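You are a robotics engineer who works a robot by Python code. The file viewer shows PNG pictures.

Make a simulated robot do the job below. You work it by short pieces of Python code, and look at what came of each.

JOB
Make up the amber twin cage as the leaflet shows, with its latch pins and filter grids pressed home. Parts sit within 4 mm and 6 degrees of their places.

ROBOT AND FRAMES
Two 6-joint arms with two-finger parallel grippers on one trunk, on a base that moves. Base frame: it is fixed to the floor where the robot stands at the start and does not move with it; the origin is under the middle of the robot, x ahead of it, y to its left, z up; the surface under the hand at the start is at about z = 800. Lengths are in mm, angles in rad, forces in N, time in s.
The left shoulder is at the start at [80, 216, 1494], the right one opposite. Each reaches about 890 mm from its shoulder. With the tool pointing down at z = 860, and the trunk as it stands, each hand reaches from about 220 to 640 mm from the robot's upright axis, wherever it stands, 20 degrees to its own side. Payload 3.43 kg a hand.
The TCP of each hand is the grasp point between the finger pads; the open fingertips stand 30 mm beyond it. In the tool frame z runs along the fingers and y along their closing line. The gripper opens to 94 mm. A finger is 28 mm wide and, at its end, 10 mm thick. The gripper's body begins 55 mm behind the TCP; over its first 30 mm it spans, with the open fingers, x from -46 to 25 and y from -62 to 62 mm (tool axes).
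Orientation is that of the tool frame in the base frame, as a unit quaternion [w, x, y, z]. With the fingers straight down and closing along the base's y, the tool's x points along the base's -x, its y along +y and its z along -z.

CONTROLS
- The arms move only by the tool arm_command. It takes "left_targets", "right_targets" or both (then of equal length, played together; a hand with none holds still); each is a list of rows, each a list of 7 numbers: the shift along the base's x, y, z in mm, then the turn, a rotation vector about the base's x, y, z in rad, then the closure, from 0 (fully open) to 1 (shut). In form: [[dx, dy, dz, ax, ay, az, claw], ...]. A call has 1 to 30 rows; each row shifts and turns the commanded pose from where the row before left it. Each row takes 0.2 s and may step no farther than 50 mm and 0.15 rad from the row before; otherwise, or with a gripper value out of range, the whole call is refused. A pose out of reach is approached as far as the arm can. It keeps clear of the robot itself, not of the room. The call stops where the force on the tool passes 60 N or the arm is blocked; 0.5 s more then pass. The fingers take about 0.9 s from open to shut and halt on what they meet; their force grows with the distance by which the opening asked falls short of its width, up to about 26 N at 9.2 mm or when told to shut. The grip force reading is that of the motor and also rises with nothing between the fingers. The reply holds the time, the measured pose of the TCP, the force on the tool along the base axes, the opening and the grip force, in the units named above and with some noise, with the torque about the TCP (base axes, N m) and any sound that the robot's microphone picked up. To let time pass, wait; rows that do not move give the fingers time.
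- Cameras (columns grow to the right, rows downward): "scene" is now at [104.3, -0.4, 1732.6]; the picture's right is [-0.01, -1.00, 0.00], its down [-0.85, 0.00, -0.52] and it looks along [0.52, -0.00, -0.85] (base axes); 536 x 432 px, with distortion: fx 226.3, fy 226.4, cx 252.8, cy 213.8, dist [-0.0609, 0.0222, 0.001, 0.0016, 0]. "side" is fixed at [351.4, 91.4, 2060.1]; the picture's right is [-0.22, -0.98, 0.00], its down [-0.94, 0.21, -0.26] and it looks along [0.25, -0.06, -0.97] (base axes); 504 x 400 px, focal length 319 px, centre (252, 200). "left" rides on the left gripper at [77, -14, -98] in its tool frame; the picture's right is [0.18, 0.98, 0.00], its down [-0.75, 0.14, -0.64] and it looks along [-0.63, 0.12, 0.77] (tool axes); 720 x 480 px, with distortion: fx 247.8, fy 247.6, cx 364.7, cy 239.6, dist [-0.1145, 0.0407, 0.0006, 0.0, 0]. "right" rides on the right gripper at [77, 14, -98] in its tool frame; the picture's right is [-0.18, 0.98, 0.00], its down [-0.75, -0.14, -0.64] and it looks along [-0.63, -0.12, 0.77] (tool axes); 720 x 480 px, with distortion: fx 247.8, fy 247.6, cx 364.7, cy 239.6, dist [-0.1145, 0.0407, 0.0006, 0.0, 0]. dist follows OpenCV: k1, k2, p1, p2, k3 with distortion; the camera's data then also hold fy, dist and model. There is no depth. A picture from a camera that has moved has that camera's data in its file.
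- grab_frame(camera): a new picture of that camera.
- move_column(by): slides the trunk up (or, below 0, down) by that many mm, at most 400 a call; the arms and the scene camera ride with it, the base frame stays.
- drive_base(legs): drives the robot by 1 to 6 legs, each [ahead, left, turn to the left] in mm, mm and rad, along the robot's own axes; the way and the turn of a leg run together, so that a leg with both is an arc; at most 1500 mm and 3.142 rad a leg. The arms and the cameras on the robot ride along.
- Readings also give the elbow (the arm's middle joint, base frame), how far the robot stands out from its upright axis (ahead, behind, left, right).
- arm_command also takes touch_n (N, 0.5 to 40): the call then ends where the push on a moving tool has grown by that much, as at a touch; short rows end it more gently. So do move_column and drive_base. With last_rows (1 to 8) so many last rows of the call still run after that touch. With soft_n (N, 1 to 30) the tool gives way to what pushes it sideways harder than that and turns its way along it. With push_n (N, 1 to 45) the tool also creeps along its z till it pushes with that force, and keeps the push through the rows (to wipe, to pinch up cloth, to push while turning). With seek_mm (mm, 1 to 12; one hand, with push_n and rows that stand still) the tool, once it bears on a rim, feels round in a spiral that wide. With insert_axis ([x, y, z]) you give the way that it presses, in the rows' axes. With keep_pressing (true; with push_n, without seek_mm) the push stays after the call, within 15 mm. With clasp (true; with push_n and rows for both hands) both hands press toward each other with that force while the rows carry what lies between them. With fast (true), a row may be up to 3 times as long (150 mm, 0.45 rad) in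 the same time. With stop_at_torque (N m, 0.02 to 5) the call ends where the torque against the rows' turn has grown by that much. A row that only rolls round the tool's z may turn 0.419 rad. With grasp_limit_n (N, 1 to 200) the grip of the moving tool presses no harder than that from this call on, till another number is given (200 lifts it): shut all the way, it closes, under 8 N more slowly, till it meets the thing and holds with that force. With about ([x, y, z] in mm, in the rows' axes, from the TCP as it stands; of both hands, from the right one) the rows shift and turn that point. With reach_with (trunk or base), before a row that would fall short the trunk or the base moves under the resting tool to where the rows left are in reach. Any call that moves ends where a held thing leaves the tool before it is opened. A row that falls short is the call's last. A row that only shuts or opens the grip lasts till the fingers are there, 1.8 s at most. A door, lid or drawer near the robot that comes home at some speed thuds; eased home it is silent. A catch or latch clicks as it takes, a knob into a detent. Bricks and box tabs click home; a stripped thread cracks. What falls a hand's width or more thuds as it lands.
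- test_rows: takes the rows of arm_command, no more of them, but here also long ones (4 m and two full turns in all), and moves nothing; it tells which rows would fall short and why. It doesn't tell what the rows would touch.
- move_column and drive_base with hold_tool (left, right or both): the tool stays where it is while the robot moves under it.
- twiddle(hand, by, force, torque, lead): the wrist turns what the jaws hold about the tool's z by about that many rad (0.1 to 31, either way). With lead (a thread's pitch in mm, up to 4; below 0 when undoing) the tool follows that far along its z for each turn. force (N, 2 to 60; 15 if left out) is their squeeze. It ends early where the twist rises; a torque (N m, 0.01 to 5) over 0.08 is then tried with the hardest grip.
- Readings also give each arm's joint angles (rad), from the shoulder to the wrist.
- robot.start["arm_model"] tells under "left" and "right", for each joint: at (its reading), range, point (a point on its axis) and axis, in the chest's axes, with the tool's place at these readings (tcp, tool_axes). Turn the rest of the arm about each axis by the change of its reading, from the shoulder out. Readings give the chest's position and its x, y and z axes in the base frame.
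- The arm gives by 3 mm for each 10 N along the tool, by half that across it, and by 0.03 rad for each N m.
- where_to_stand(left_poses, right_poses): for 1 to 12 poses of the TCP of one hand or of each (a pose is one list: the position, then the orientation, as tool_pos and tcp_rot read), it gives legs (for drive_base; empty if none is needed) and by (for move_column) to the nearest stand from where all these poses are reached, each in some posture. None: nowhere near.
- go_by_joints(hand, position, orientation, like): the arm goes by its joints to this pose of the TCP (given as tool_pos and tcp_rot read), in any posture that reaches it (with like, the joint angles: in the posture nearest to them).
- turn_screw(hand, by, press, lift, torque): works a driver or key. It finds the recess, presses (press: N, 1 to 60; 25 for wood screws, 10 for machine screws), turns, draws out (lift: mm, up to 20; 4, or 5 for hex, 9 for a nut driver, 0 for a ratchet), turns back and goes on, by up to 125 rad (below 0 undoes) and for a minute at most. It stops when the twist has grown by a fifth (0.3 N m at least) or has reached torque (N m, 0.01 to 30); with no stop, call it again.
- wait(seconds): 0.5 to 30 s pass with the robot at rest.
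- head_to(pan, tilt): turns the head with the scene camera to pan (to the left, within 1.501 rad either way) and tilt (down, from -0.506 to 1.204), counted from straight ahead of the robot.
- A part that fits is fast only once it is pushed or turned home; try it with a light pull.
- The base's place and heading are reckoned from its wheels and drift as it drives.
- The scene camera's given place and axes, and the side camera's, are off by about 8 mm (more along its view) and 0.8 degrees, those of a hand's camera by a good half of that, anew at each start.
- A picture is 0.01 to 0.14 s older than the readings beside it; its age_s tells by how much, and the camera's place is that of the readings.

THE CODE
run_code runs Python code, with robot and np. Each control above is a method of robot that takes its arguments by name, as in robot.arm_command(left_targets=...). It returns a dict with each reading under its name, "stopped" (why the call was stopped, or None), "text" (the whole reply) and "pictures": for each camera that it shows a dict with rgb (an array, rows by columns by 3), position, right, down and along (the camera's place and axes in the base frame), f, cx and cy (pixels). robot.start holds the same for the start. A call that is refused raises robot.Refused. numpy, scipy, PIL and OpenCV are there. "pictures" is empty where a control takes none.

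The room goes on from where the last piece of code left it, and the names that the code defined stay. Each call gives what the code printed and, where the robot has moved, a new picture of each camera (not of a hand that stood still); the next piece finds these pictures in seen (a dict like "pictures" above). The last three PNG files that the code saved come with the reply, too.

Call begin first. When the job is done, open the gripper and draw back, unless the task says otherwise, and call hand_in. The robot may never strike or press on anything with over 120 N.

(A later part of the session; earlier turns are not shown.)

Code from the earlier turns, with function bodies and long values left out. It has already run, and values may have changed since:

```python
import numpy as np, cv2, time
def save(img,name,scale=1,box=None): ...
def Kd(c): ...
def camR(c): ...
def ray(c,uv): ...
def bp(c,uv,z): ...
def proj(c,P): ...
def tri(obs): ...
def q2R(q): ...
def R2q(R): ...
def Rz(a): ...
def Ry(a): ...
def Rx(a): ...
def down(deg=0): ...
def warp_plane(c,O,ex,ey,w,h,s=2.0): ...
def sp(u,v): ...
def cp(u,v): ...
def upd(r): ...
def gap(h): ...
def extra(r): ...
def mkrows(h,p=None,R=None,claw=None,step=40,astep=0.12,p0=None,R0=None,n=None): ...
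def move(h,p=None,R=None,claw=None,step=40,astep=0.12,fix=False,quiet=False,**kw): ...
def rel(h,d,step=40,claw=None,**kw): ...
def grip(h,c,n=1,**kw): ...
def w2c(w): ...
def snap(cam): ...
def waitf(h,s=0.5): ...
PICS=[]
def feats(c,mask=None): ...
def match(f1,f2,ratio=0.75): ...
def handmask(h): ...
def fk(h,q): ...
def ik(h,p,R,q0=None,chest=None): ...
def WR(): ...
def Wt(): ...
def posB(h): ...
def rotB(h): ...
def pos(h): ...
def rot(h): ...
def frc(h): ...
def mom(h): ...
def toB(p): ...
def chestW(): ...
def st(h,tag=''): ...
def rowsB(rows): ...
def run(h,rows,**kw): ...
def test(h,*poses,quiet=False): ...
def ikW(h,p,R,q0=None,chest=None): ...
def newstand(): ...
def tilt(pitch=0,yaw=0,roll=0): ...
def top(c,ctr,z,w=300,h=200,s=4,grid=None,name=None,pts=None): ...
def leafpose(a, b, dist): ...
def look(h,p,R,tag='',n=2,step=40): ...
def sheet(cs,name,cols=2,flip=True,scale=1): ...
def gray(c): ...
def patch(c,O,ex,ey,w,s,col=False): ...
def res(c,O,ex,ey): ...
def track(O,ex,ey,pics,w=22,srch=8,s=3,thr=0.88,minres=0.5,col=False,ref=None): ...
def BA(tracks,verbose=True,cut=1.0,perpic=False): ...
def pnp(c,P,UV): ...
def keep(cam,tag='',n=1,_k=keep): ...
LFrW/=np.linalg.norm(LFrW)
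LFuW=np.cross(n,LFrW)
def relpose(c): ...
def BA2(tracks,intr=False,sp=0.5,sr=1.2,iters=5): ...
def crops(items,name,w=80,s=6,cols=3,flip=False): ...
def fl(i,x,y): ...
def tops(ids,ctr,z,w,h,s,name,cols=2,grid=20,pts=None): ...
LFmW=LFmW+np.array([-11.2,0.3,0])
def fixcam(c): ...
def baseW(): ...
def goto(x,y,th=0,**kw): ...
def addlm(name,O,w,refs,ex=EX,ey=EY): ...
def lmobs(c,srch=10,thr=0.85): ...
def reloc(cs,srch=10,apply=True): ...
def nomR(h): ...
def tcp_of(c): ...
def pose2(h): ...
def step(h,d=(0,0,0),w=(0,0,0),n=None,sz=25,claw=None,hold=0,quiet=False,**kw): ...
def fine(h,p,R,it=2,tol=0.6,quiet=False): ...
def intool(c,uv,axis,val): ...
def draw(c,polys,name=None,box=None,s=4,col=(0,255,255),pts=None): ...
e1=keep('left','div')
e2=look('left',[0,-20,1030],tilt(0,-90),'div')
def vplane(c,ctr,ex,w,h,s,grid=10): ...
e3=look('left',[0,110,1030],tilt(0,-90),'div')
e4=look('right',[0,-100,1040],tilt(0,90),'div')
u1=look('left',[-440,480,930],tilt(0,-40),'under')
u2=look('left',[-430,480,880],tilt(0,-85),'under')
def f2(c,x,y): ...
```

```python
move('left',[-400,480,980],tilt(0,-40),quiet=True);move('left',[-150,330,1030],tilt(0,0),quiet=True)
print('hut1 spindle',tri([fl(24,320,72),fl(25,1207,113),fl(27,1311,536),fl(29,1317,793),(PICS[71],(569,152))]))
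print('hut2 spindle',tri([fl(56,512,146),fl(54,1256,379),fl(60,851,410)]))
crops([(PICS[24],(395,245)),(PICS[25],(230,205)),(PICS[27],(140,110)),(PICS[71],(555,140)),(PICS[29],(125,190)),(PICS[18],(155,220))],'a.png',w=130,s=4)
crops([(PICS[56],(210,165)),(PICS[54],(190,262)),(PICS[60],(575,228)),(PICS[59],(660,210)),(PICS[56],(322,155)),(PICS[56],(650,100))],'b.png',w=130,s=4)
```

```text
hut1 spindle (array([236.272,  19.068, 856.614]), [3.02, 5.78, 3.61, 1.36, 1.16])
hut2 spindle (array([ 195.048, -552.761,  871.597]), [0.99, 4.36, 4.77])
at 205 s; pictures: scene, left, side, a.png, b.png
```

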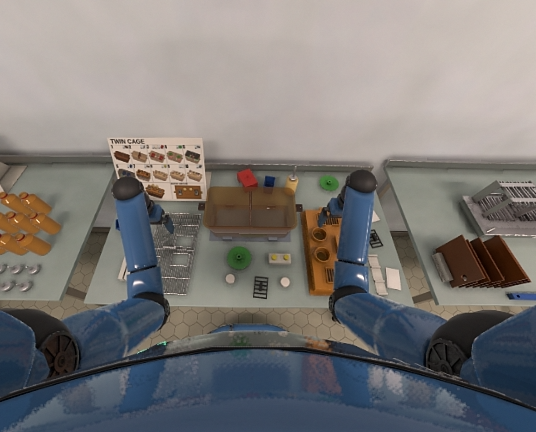

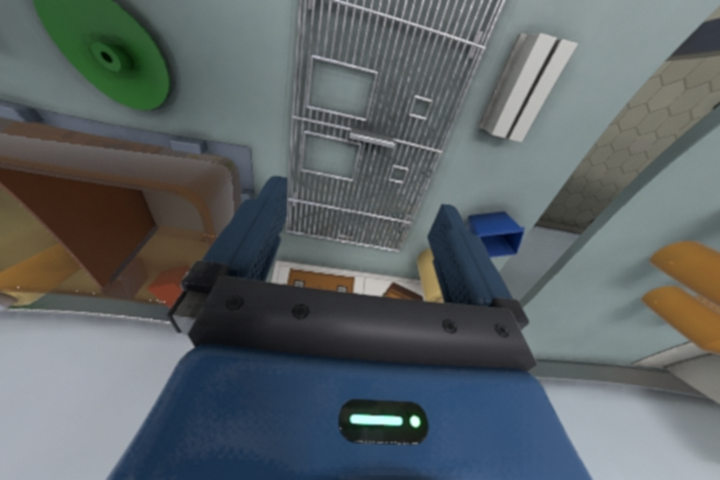

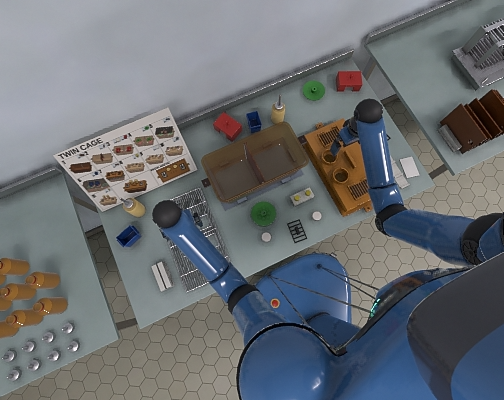

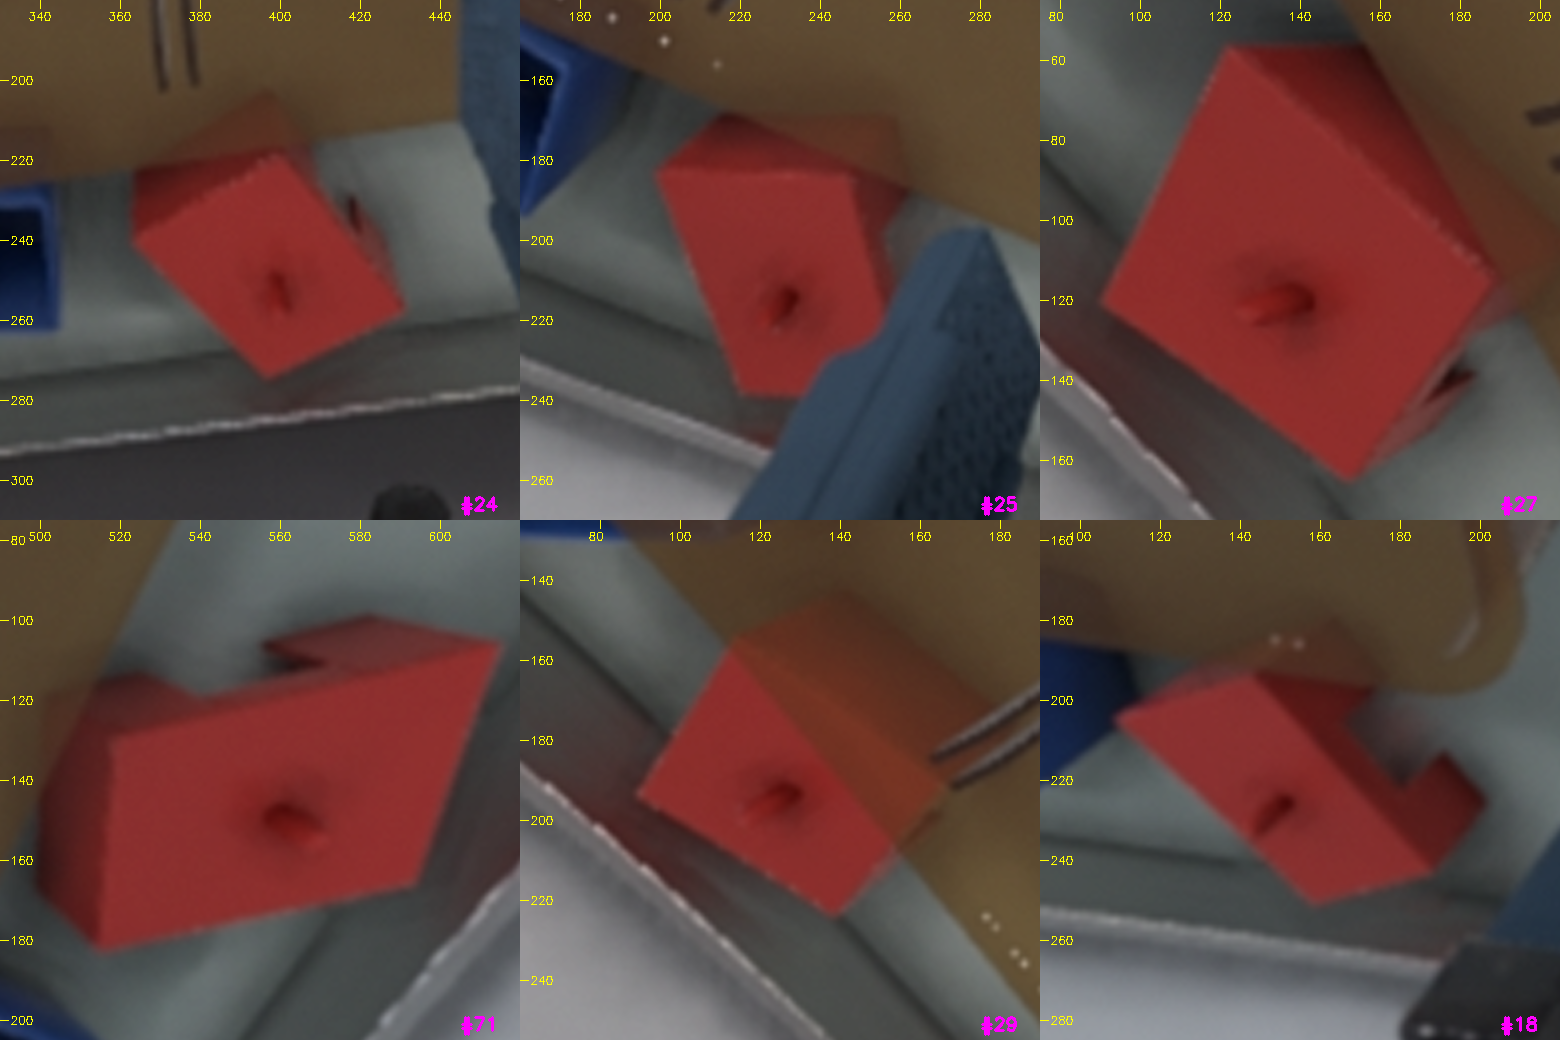

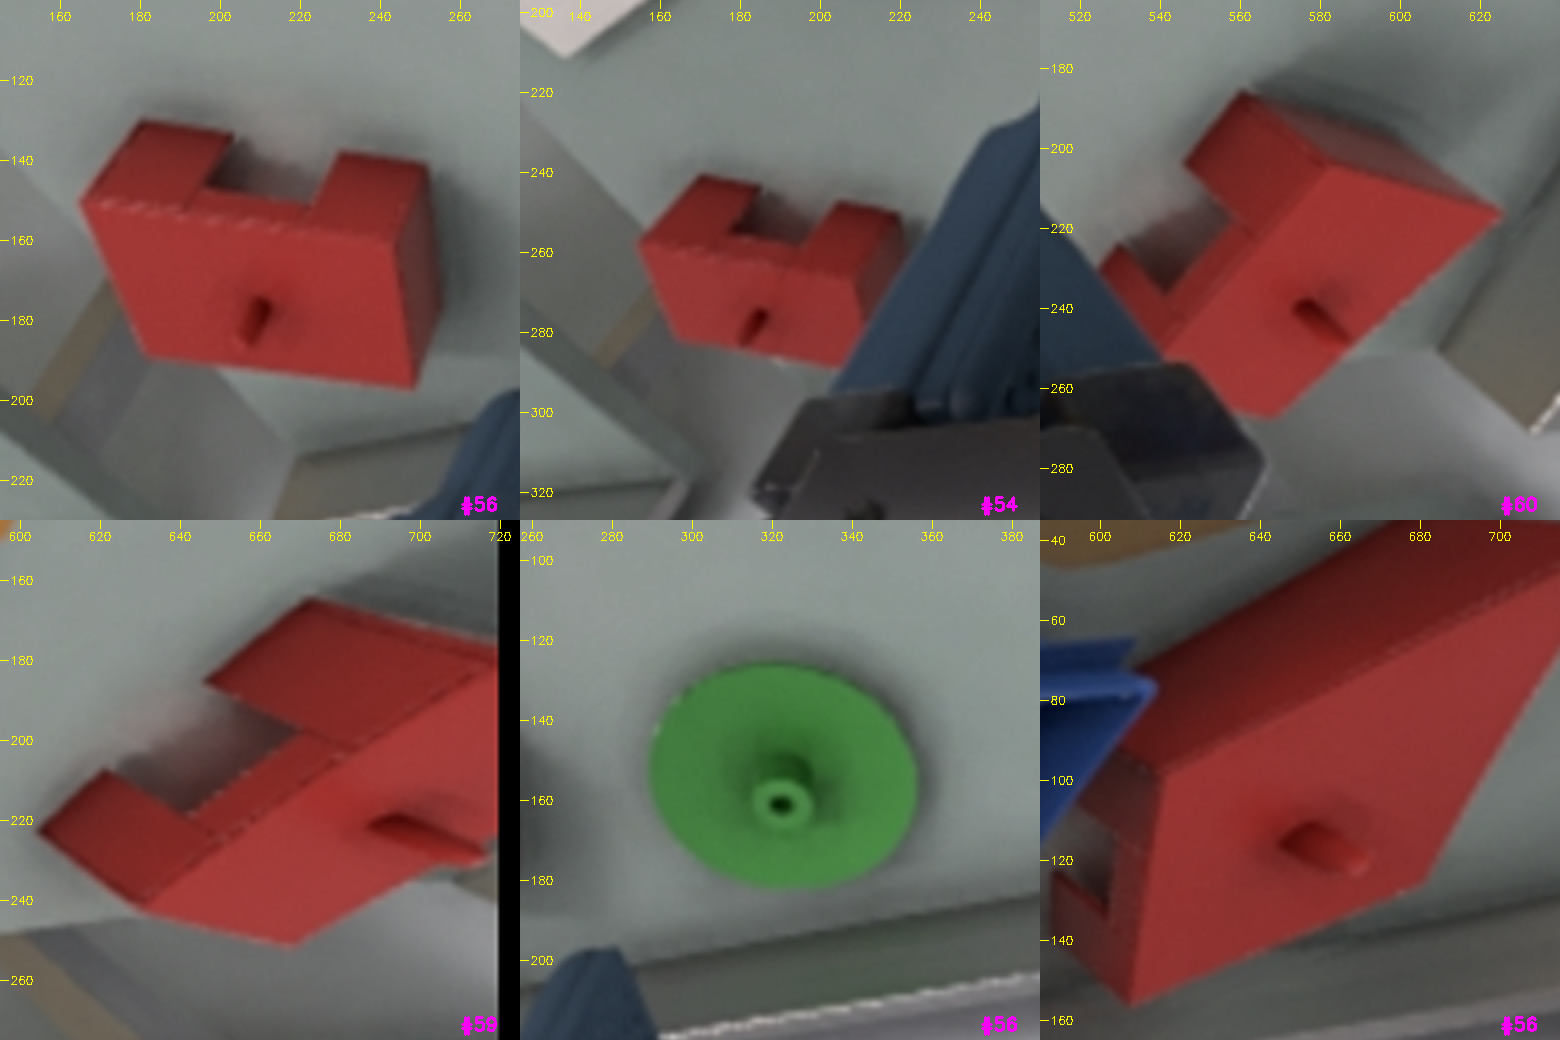

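```python
P_=PICS
H1=[]
for o in [[(24,397.5,218),(27,189,114),(71,518,130),(18,144,193)],[(24,363,240),(27,122,56.5),(71,515,183),(18,109,204.5)],[(24,397,274.5),(27,90.5,120),(71,594,166),(18,158,251),(56,607.5,156)],[(24,431.5,257),(27,153,165),(71,615,105.5),(18,188,243),(56,681,125)]]:
    X_,e=tri([(P_[i],(u,v)) for i,u,v in o]);print(X_,e);H1.append(X_)
H1=np.array(H1);print(H1.mean(0),np.linalg.norm(H1-np.roll(H1,1,0),axis=1),np.degrees(np.arctan2(*(H1[3]+H1[2]-H1[0]-H1[1])[[1,0]])))
print('peg1',tri([(P_[24],(400.5,257.5)),(P_[27],(127,123.5)),(P_[71],(569.5,154.5)),(P_[18],(144.5,233)),(P_[56],(665,121))]))
H2=[]
for o in [[(56,243.5,160),(60,582,204),(54,208,267)],[(56,249,197),(60,625,216.5)],[(56,181,189),(60,568,267.5),(59,668,251),(54,165,282)],[(56,165,151),(59,631,242),(54,154.5,258)]]:
    X_,e=tri([(P_[i],(u,v)) for i,u,v in o]);print(X_,e);H2.append(X_)
H2=np.array(H2);print(H2.mean(0),np.linalg.norm(H2-np.roll(H2,1,0),axis=1),np.degrees(np.arctan2(*(H2[3]+H2[2]-H2[0]-H2[1])[[1,0]])))
print('peg2',tri([(P_[56],(206.5,186.5)),(P_[60],(588,248)),(P_[59],(715,229))]))
print('wheel2 hub',tri([(P_[56],(322,161)),fl(60,792,552),fl(52,1096,103),fl(33,1003,401)]))
tops([29,32,27,71],(-265,20),815,70,70,6,'a.png',cols=4,grid=10)
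tops([31,32,73,28],(-278,-138),815,70,70,6,'b.png',cols=4,grid=10)
```

```text
[171.552  25.586 844.04 ] [2.25, 1.41, 1.23, 0.87]
[201.395 -34.542 847.727] [0.66, 0.67, 0.33, 0.05]
[288.258  10.092 850.07 ] [0.4, 0.92, 0.09, 0.99, 1.1]
[257.29   72.132 849.585] [0.63, 0.34, 0.44, 1.14, 0.63]
[229.624  18.317 847.856] [97.715 67.229 97.687 69.341] 27.846383325371857
peg1 (array([229.244,  20.126, 869.498]), [0.6, 1.47, 1.01, 1.92, 1.42])
[ 184.181 -496.983  853.023] [0.92, 0.6, 0.38]
[ 248.803 -528.003  851.552] [0.88, 0.88]
[ 208.337 -618.374  850.42 ] [0.64, 0.19, 0.42, 0.51]
[ 146.523 -588.215  851.2  ] [0.38, 0.37, 0.36]
[ 196.961 -557.894  851.549] [98.715 71.696 99.024 68.783] -113.2768358225109
peg2 (array([ 201.133, -559.139,  870.149]), [0.81, 1.45, 0.75])
wheel2 hub (array([ 237.707, -407.76 ,  815.602]), [0.51, 1.8, 3.22, 4.7])
at 205 s; pictures: a.png, b.png
```

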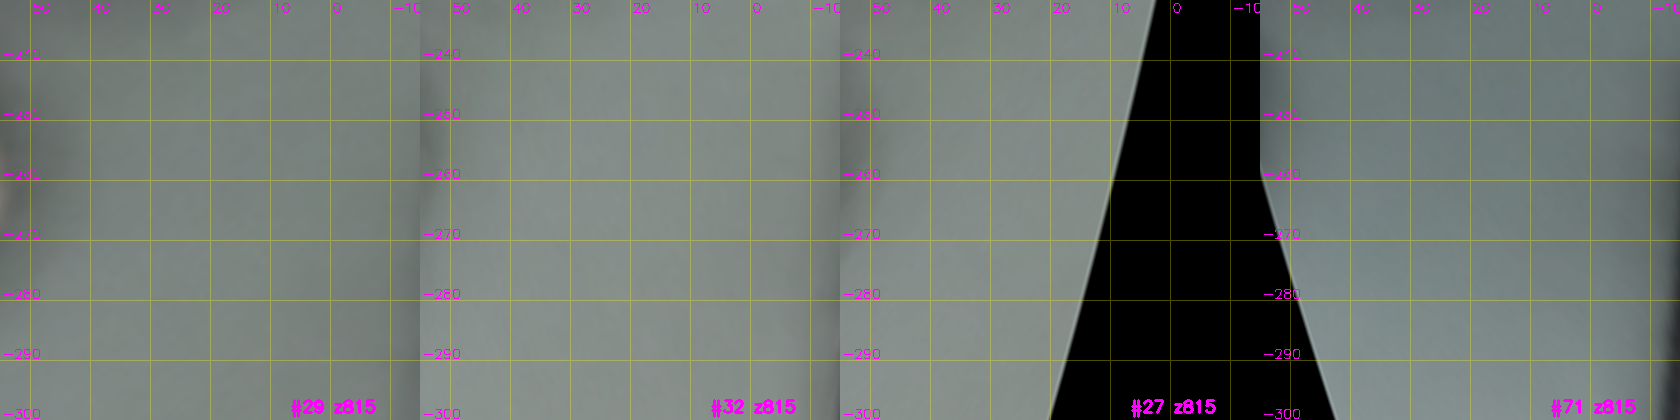

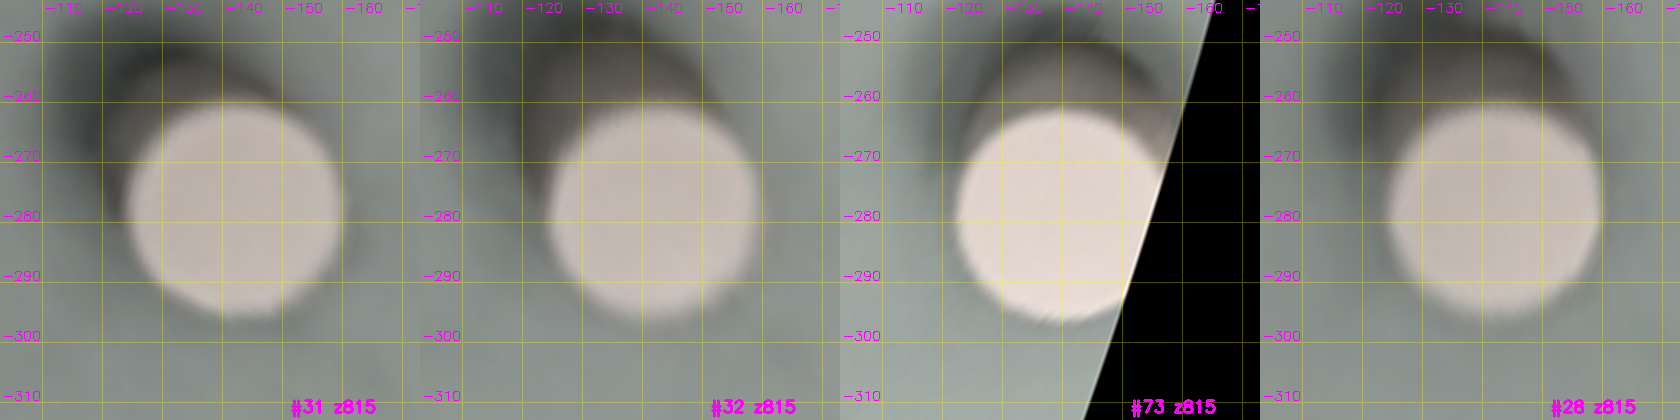

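```python
def leafimg(cs,a,b,w,h,s,sharp=1.0):
    ims=[]
    for c in cs:
        d=dict(c);im=c['rgb'].astype(np.float32)
        if sharp:
            # a few Richardson-Lucy steps in the camera picture
            est=im.copy();sg=0.95
            for i in range(int(sharp*12)):
                est*=cv2.GaussianBlur(im/(cv2.GaussianBlur(est,(0,0),sg)+1e-3),(0,0),sg)
            im=est
        d['rgb']=im;ims.append(warp_plane(d,LFmW+a*LFrW+b*LFuW,LFrW,LFuW,w,h,s))
    o=np.mean(ims,0);o=o*(235/np.percentile(o,95))
    return np.clip(o,0,255).astype(np.uint8)
def ticks(im,a,b,s,stp=5):
    im=im.copy();H,W=im.shape[:2]
    for x in range(0,W,100): cv2.line(im,(x,0),(x,10),(0,0,255),1);cv2.putText(im,str(x),(x+2,22),0,0.45,(0,0,255),1)
    for y in range(0,H,100): cv2.line(im,(0,y),(10,y),(0,0,255),1);cv2.putText(im,str(y),(12,y+4),0,0.45,(0,0,255),1)
    return im
L3=leafimg([PICS[12]],2,27,80,64,16);L4=leafimg([PICS[11]],80,27,80,64,16)
save(ticks(L3,0,0,16),'a.png');save(ticks(L4,0,0,16),'b.png')
L2=leafimg([PICS[13]],-76,27,80,64,16);save(ticks(L2,0,0,16),'c.png')
```

```text
at 205 s; pictures: a.png, b.png, c.png
```

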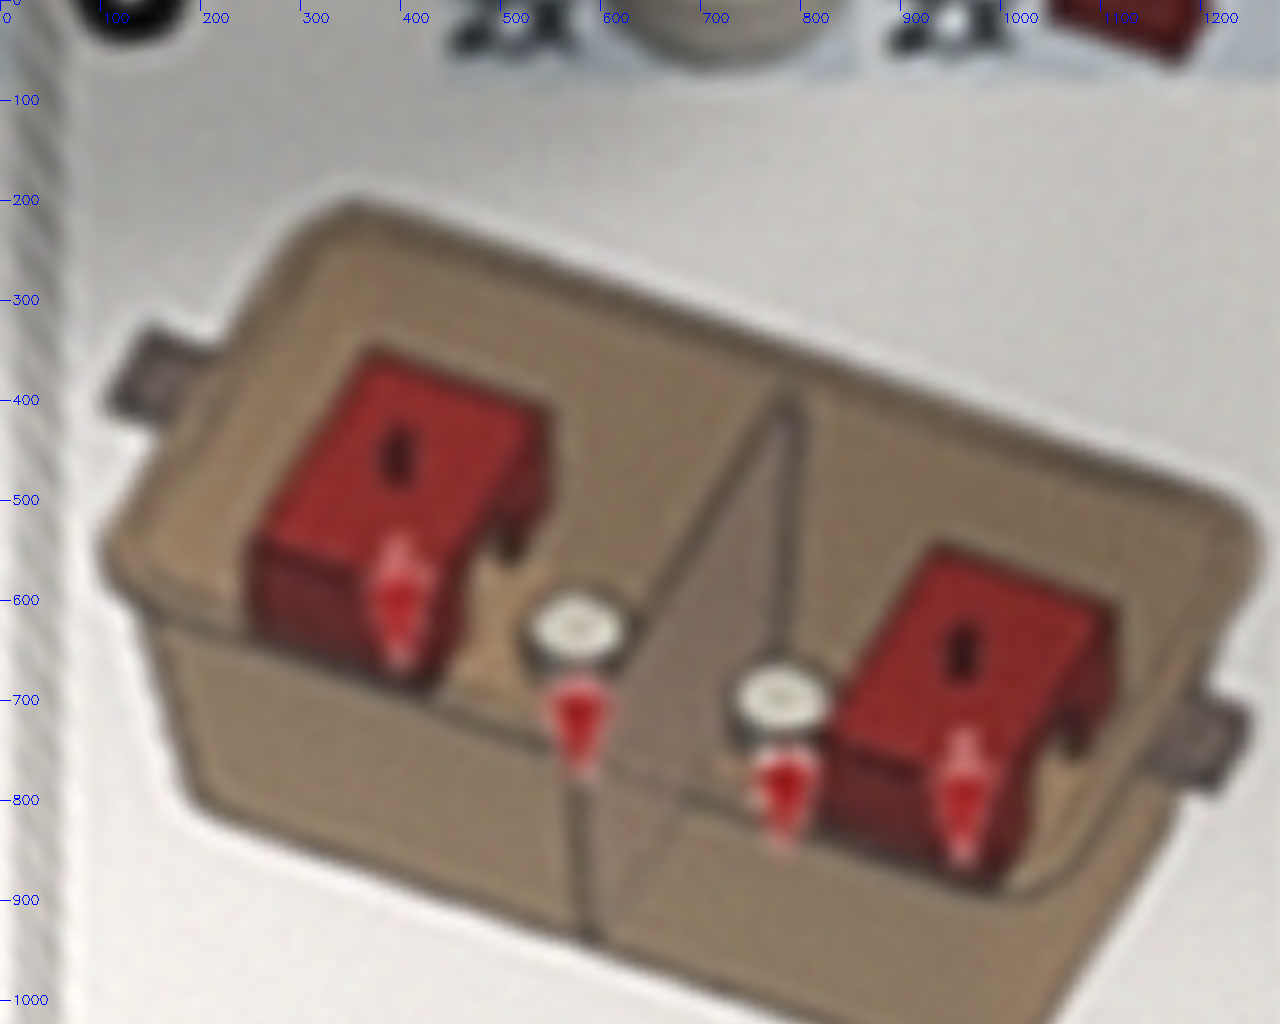

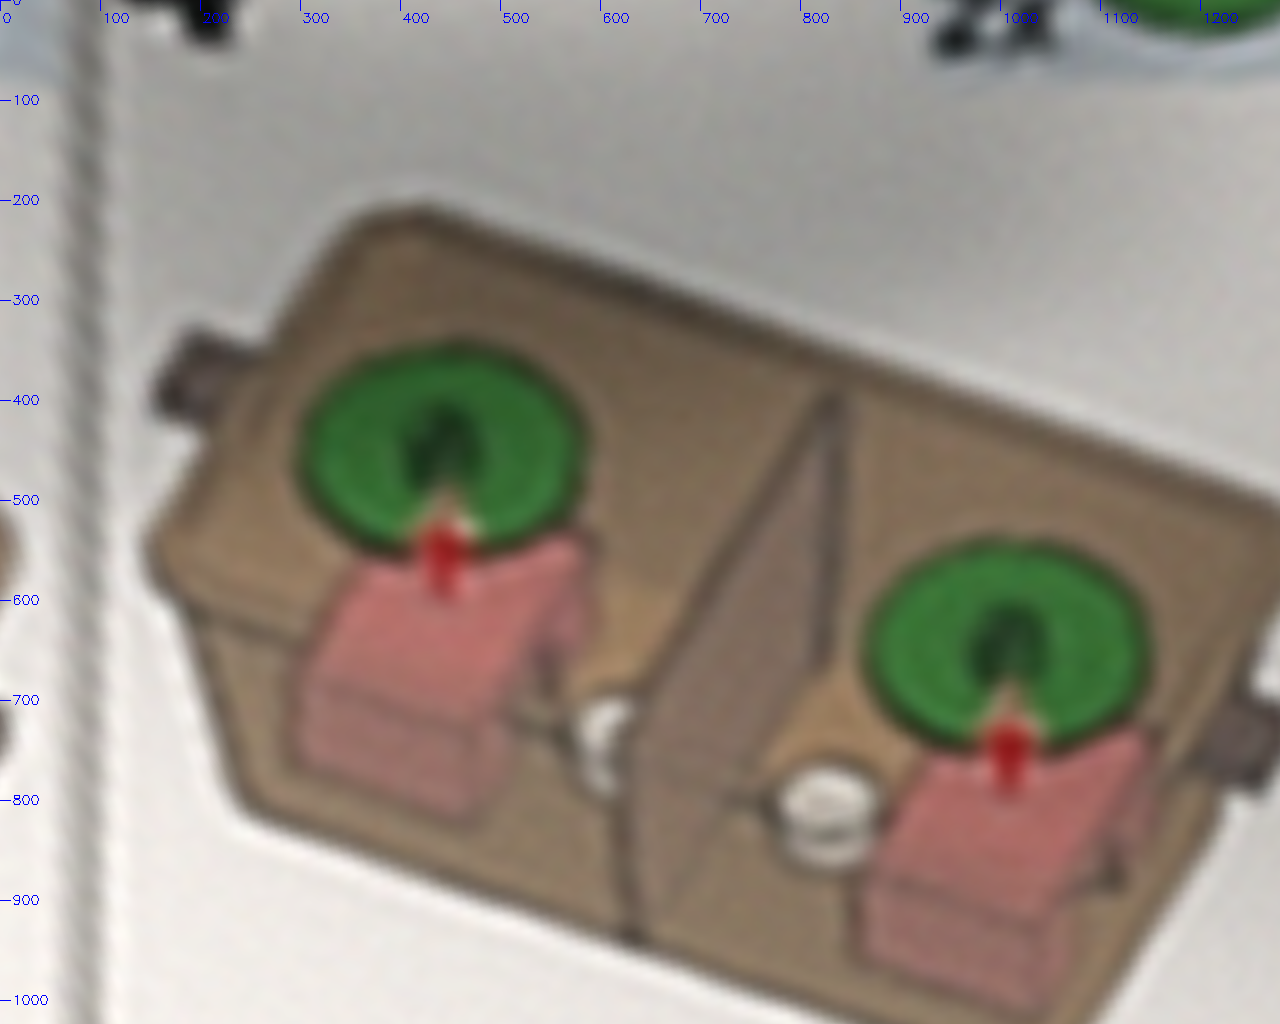

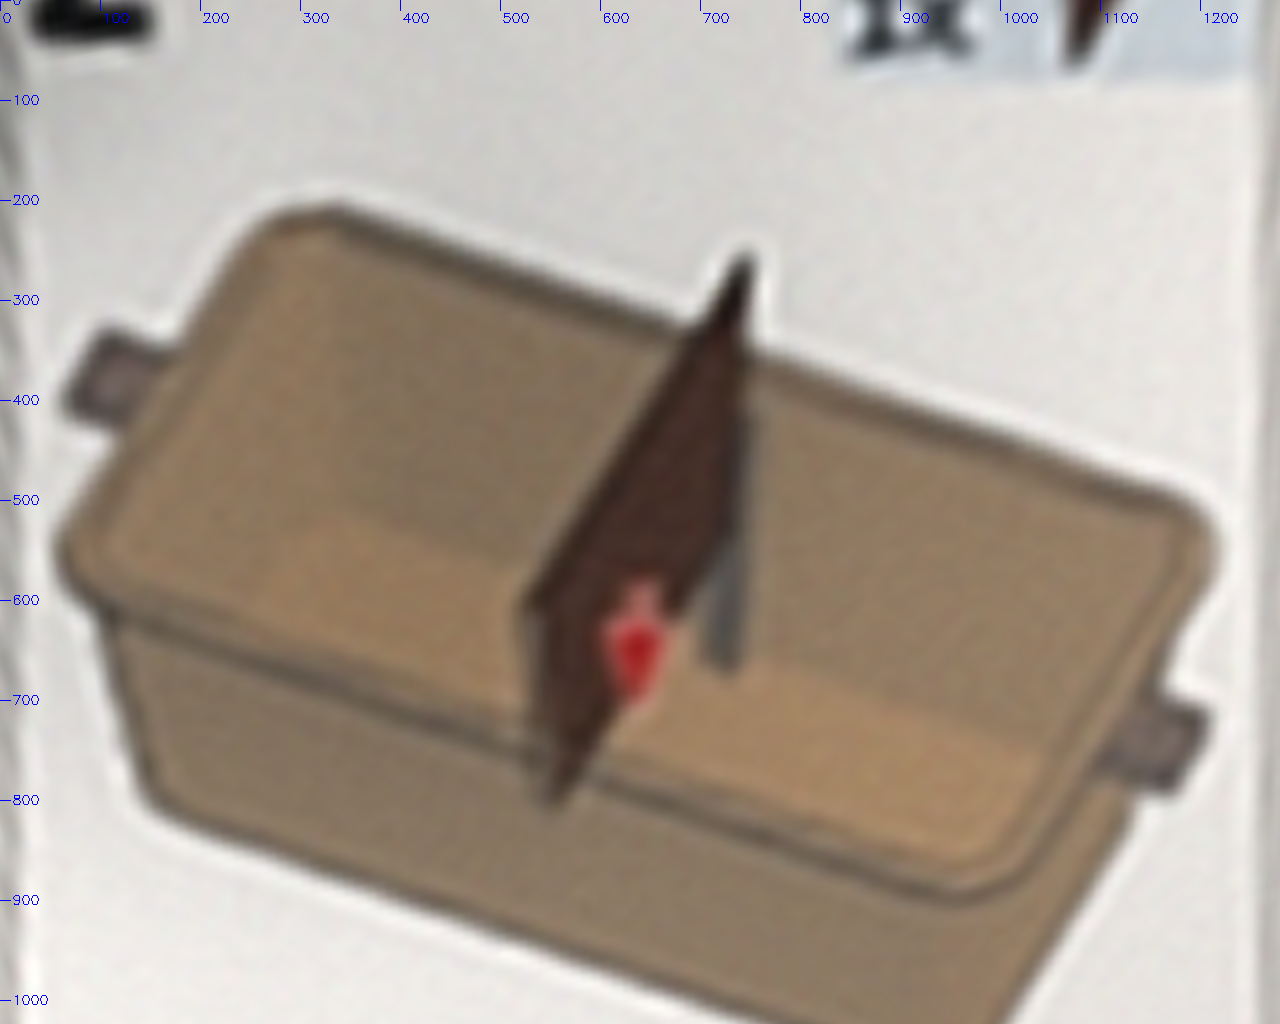

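```python
move('left',[-170,230,1000],tilt(0,0),claw=w2c(40),quiet=True)
Rv=tilt(62,90)
test('right',([-170,-180,1060],tilt(30,60)),([-156,-10,1060],Rv))
move('right',[-170,-180,1060],tilt(30,60),quiet=True)
g1=look('right',[-156,-10,1060],Rv,'hand')
pl,Rl_=pose2('left')
move('left',[-170,230,1000],tilt(0,90),quiet=True);upd(robot.wait(seconds=0.5))
g2=keep('right','hand');pl2,Rl2=pose2('left')
def toolplane(c,p,R,ax,off,name):
    # picture in the tool's plane; horizontal = tool axis ax, vertical = -z
    ex=R[:,ax];oth=R[:,1-ax];O=p-70*R[:,2]+off*oth
    s=4;im=warp_plane(c,O,ex,-R[:,2],260,240,s);H,W=im.shape[:2];o=im.copy()
    for z in range(-180,50,20):
        v=int(H/2+(z+70)*s);cv2.line(o,(0,v),(W,v),(255,255,0),1);cv2.putText(im,str(z),(2,v-2),0,0.45,(255,0,255),1);cv2.putText(o,str(z),(2,v-2),0,0.45,(255,0,255),1)
    for x in range(-120,130,20):
        u=int(W/2+x*s);cv2.line(o,(u,0),(u,H),(255,255,0),1);cv2.putText(im,str(x),(u+2,12),0,0.45,(255,0,255),1);cv2.putText(o,str(x),(u+2,12),0,0.45,(255,0,255),1)
    save(cv2.addWeighted(im,0.7,o,0.3,0),name)
toolplane(g1,pl,Rl_,0,-20,'a.png');toolplane(g2,pl2,Rl2,1,20,'b.png')
print(Rl_.T@(g1['position']-pl),Rl2.T@(g2['position']-pl2))
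```

```text
right 5 rows: every row is in reach
[  -3.87  -363.482  -38.769] [362.161   0.585 -38.541]
at 215 s; pictures: scene, right, left, side, a.png, b.png
```

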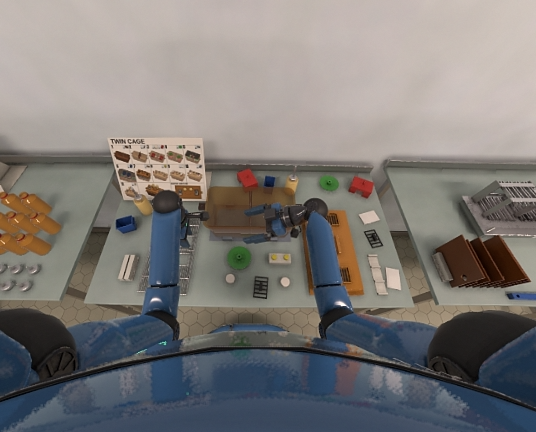

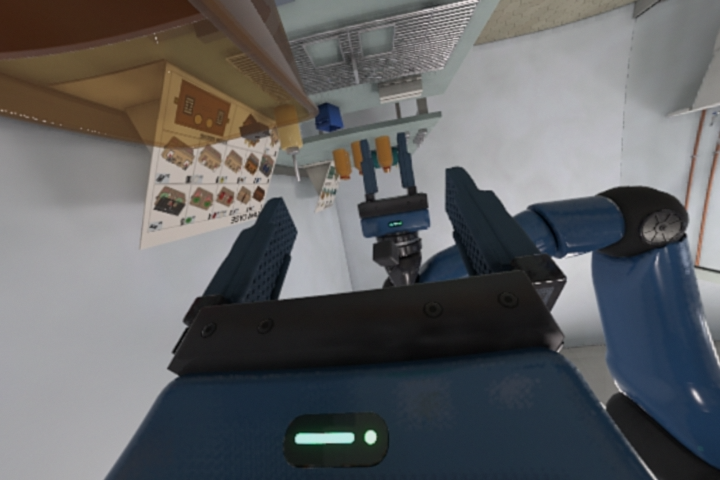

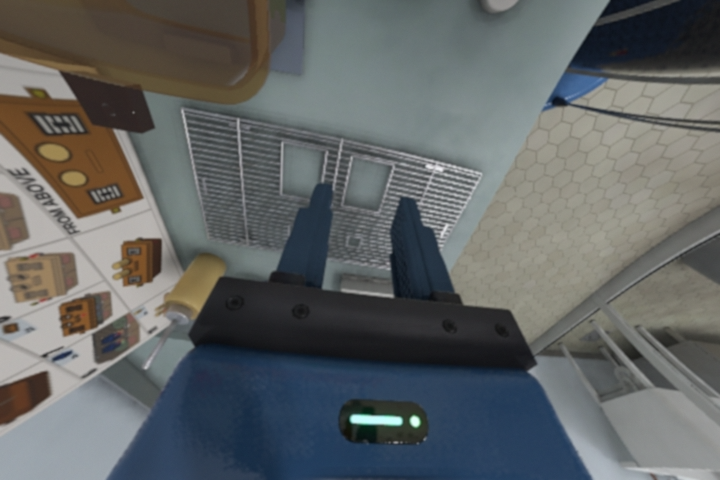

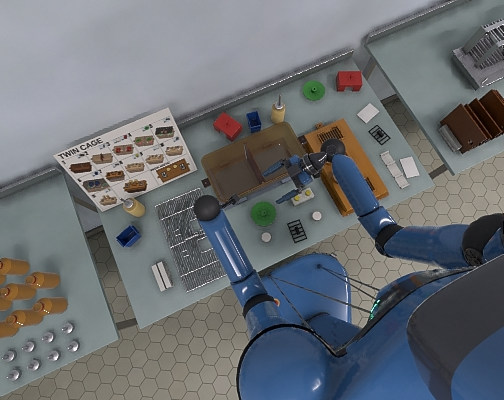

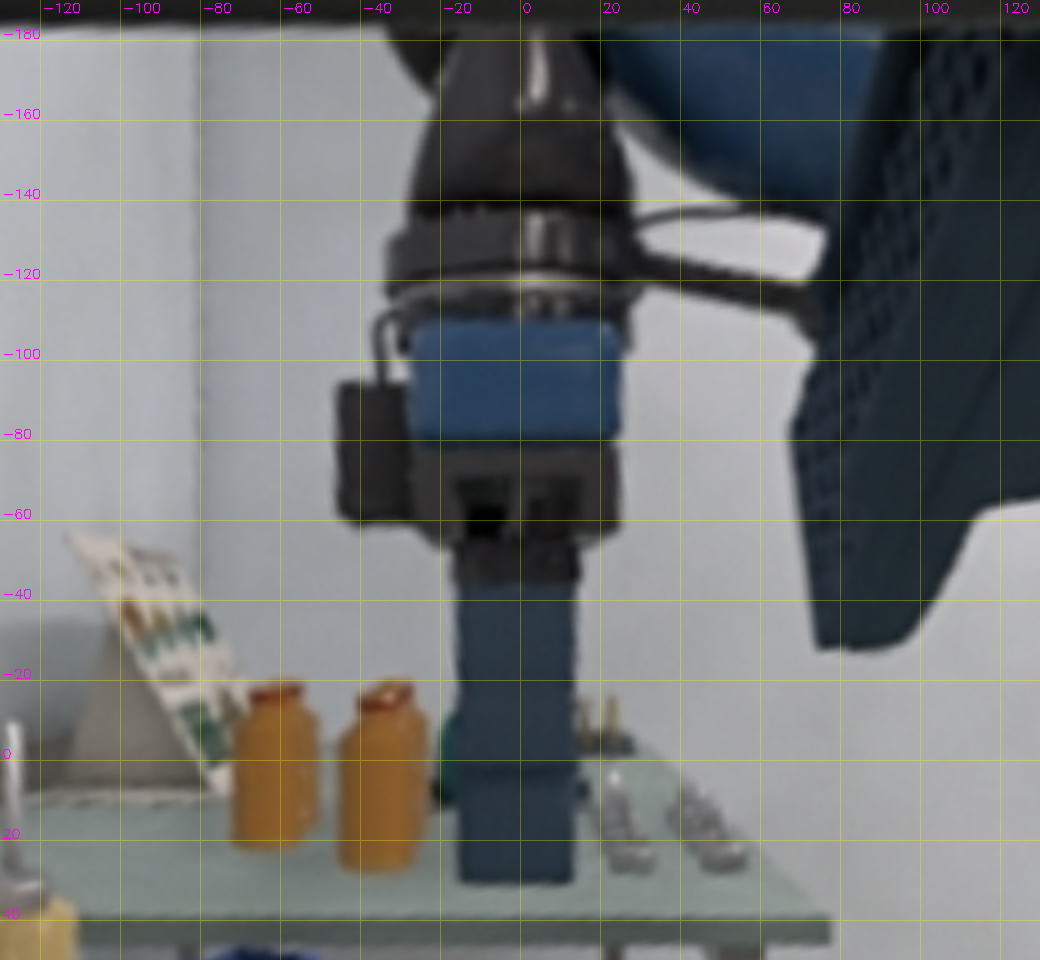

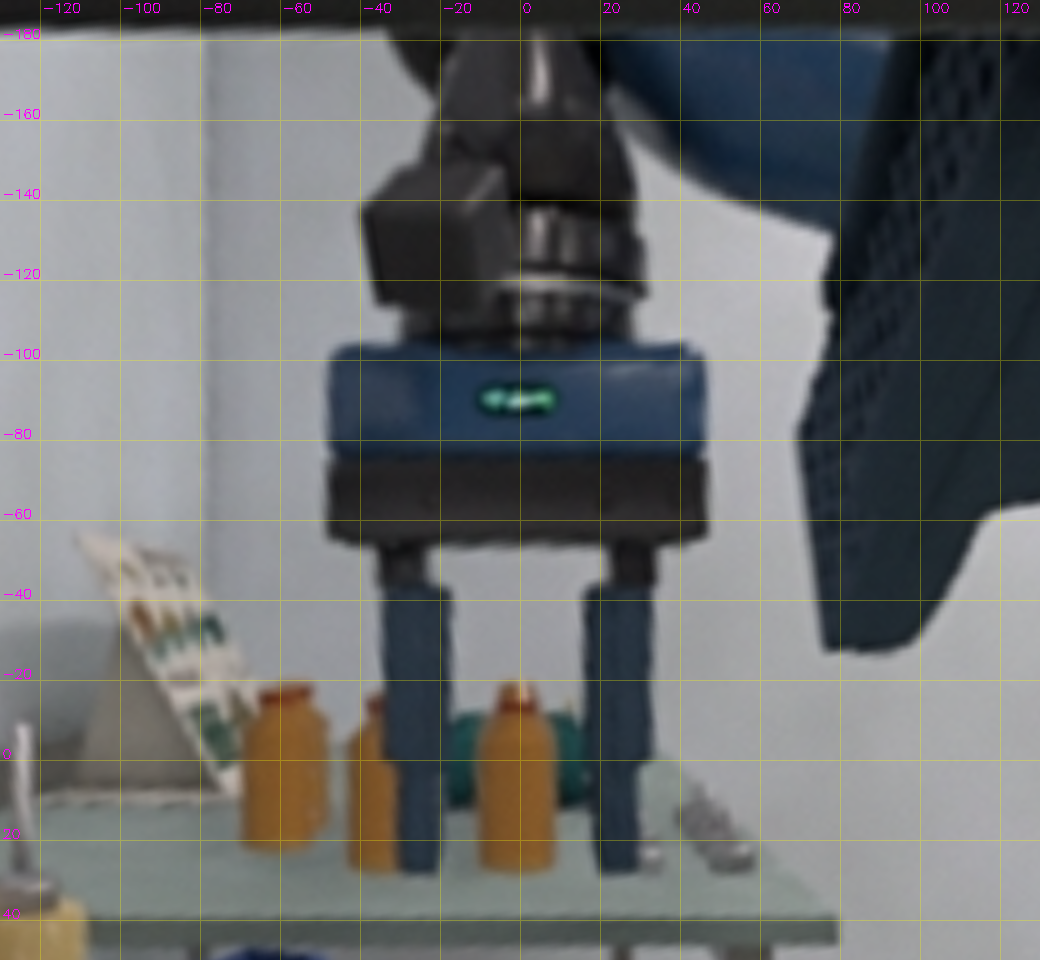

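```python
move('right',[-170,-180,1060],tilt(30,60),quiet=True)
move('right',[-150,-200,1035],tilt(0,0),quiet=True)
move('left',[-150,220,1035],tilt(0,0),claw=0,quiet=True)
goto(-535,0);upd(robot.wait(seconds=0.5))
L=[keep('left','loc',2),keep('right','loc',2)]
L.append(look('left',[20,210,1040],tilt(0,0),'loc'))
L.append(look('right',[-190,-140,960],tilt(0,0),'loc'))
L.append(look('left',[-190,120,1000],tilt(0,0),'loc'))
reloc(L)
sheet(L,'a.png')
```

```text
drive stop: None [-531.987   -1.26     0.007]
reloc dx,dy,dth(mrad) [-0.05  0.93 -2.48] shift at tub [-0.05 -0.4   0.  ]
 pic 78 3 med 0.25 [ 0.7 -1.4  0.1  0.8  0.6  0.6] {'jigFL': 2.2}
 pic 79 3 med 0.30 [-0.4 -0.2 -0.6  0.3 -0.3 -0.1] {'pinblock2': 1.1, 'jigFR': 0.3}
 pic 80 6 med 0.17 [ 0.  -0.6 -0.4  0.5 -0.2  0.5] {}
 pic 81 10 med 0.27 [ 1.2 -0.6  2.2 -1.4 -0.5  1. ] {'pinblock1': 0.3, 'pinblock2': 0.5, 'pinblock3': 0.3, 'jigFR': 1.1, 'jigFL': 0.9, 'wheel': 0.8}
 pic 82 6 med 0.43 [-0.6 -0.1 -0.1 -0.2  0.4  0.6] {'pinblock0': 0.9, 'pinblock1': 0.3, 'pinblock3': 0.4, 'jigFR': 1.2, 'jigFL': 0.1, 'wheel': 0.5}
at 231 s; pictures: scene, right, left, side, a.png
```

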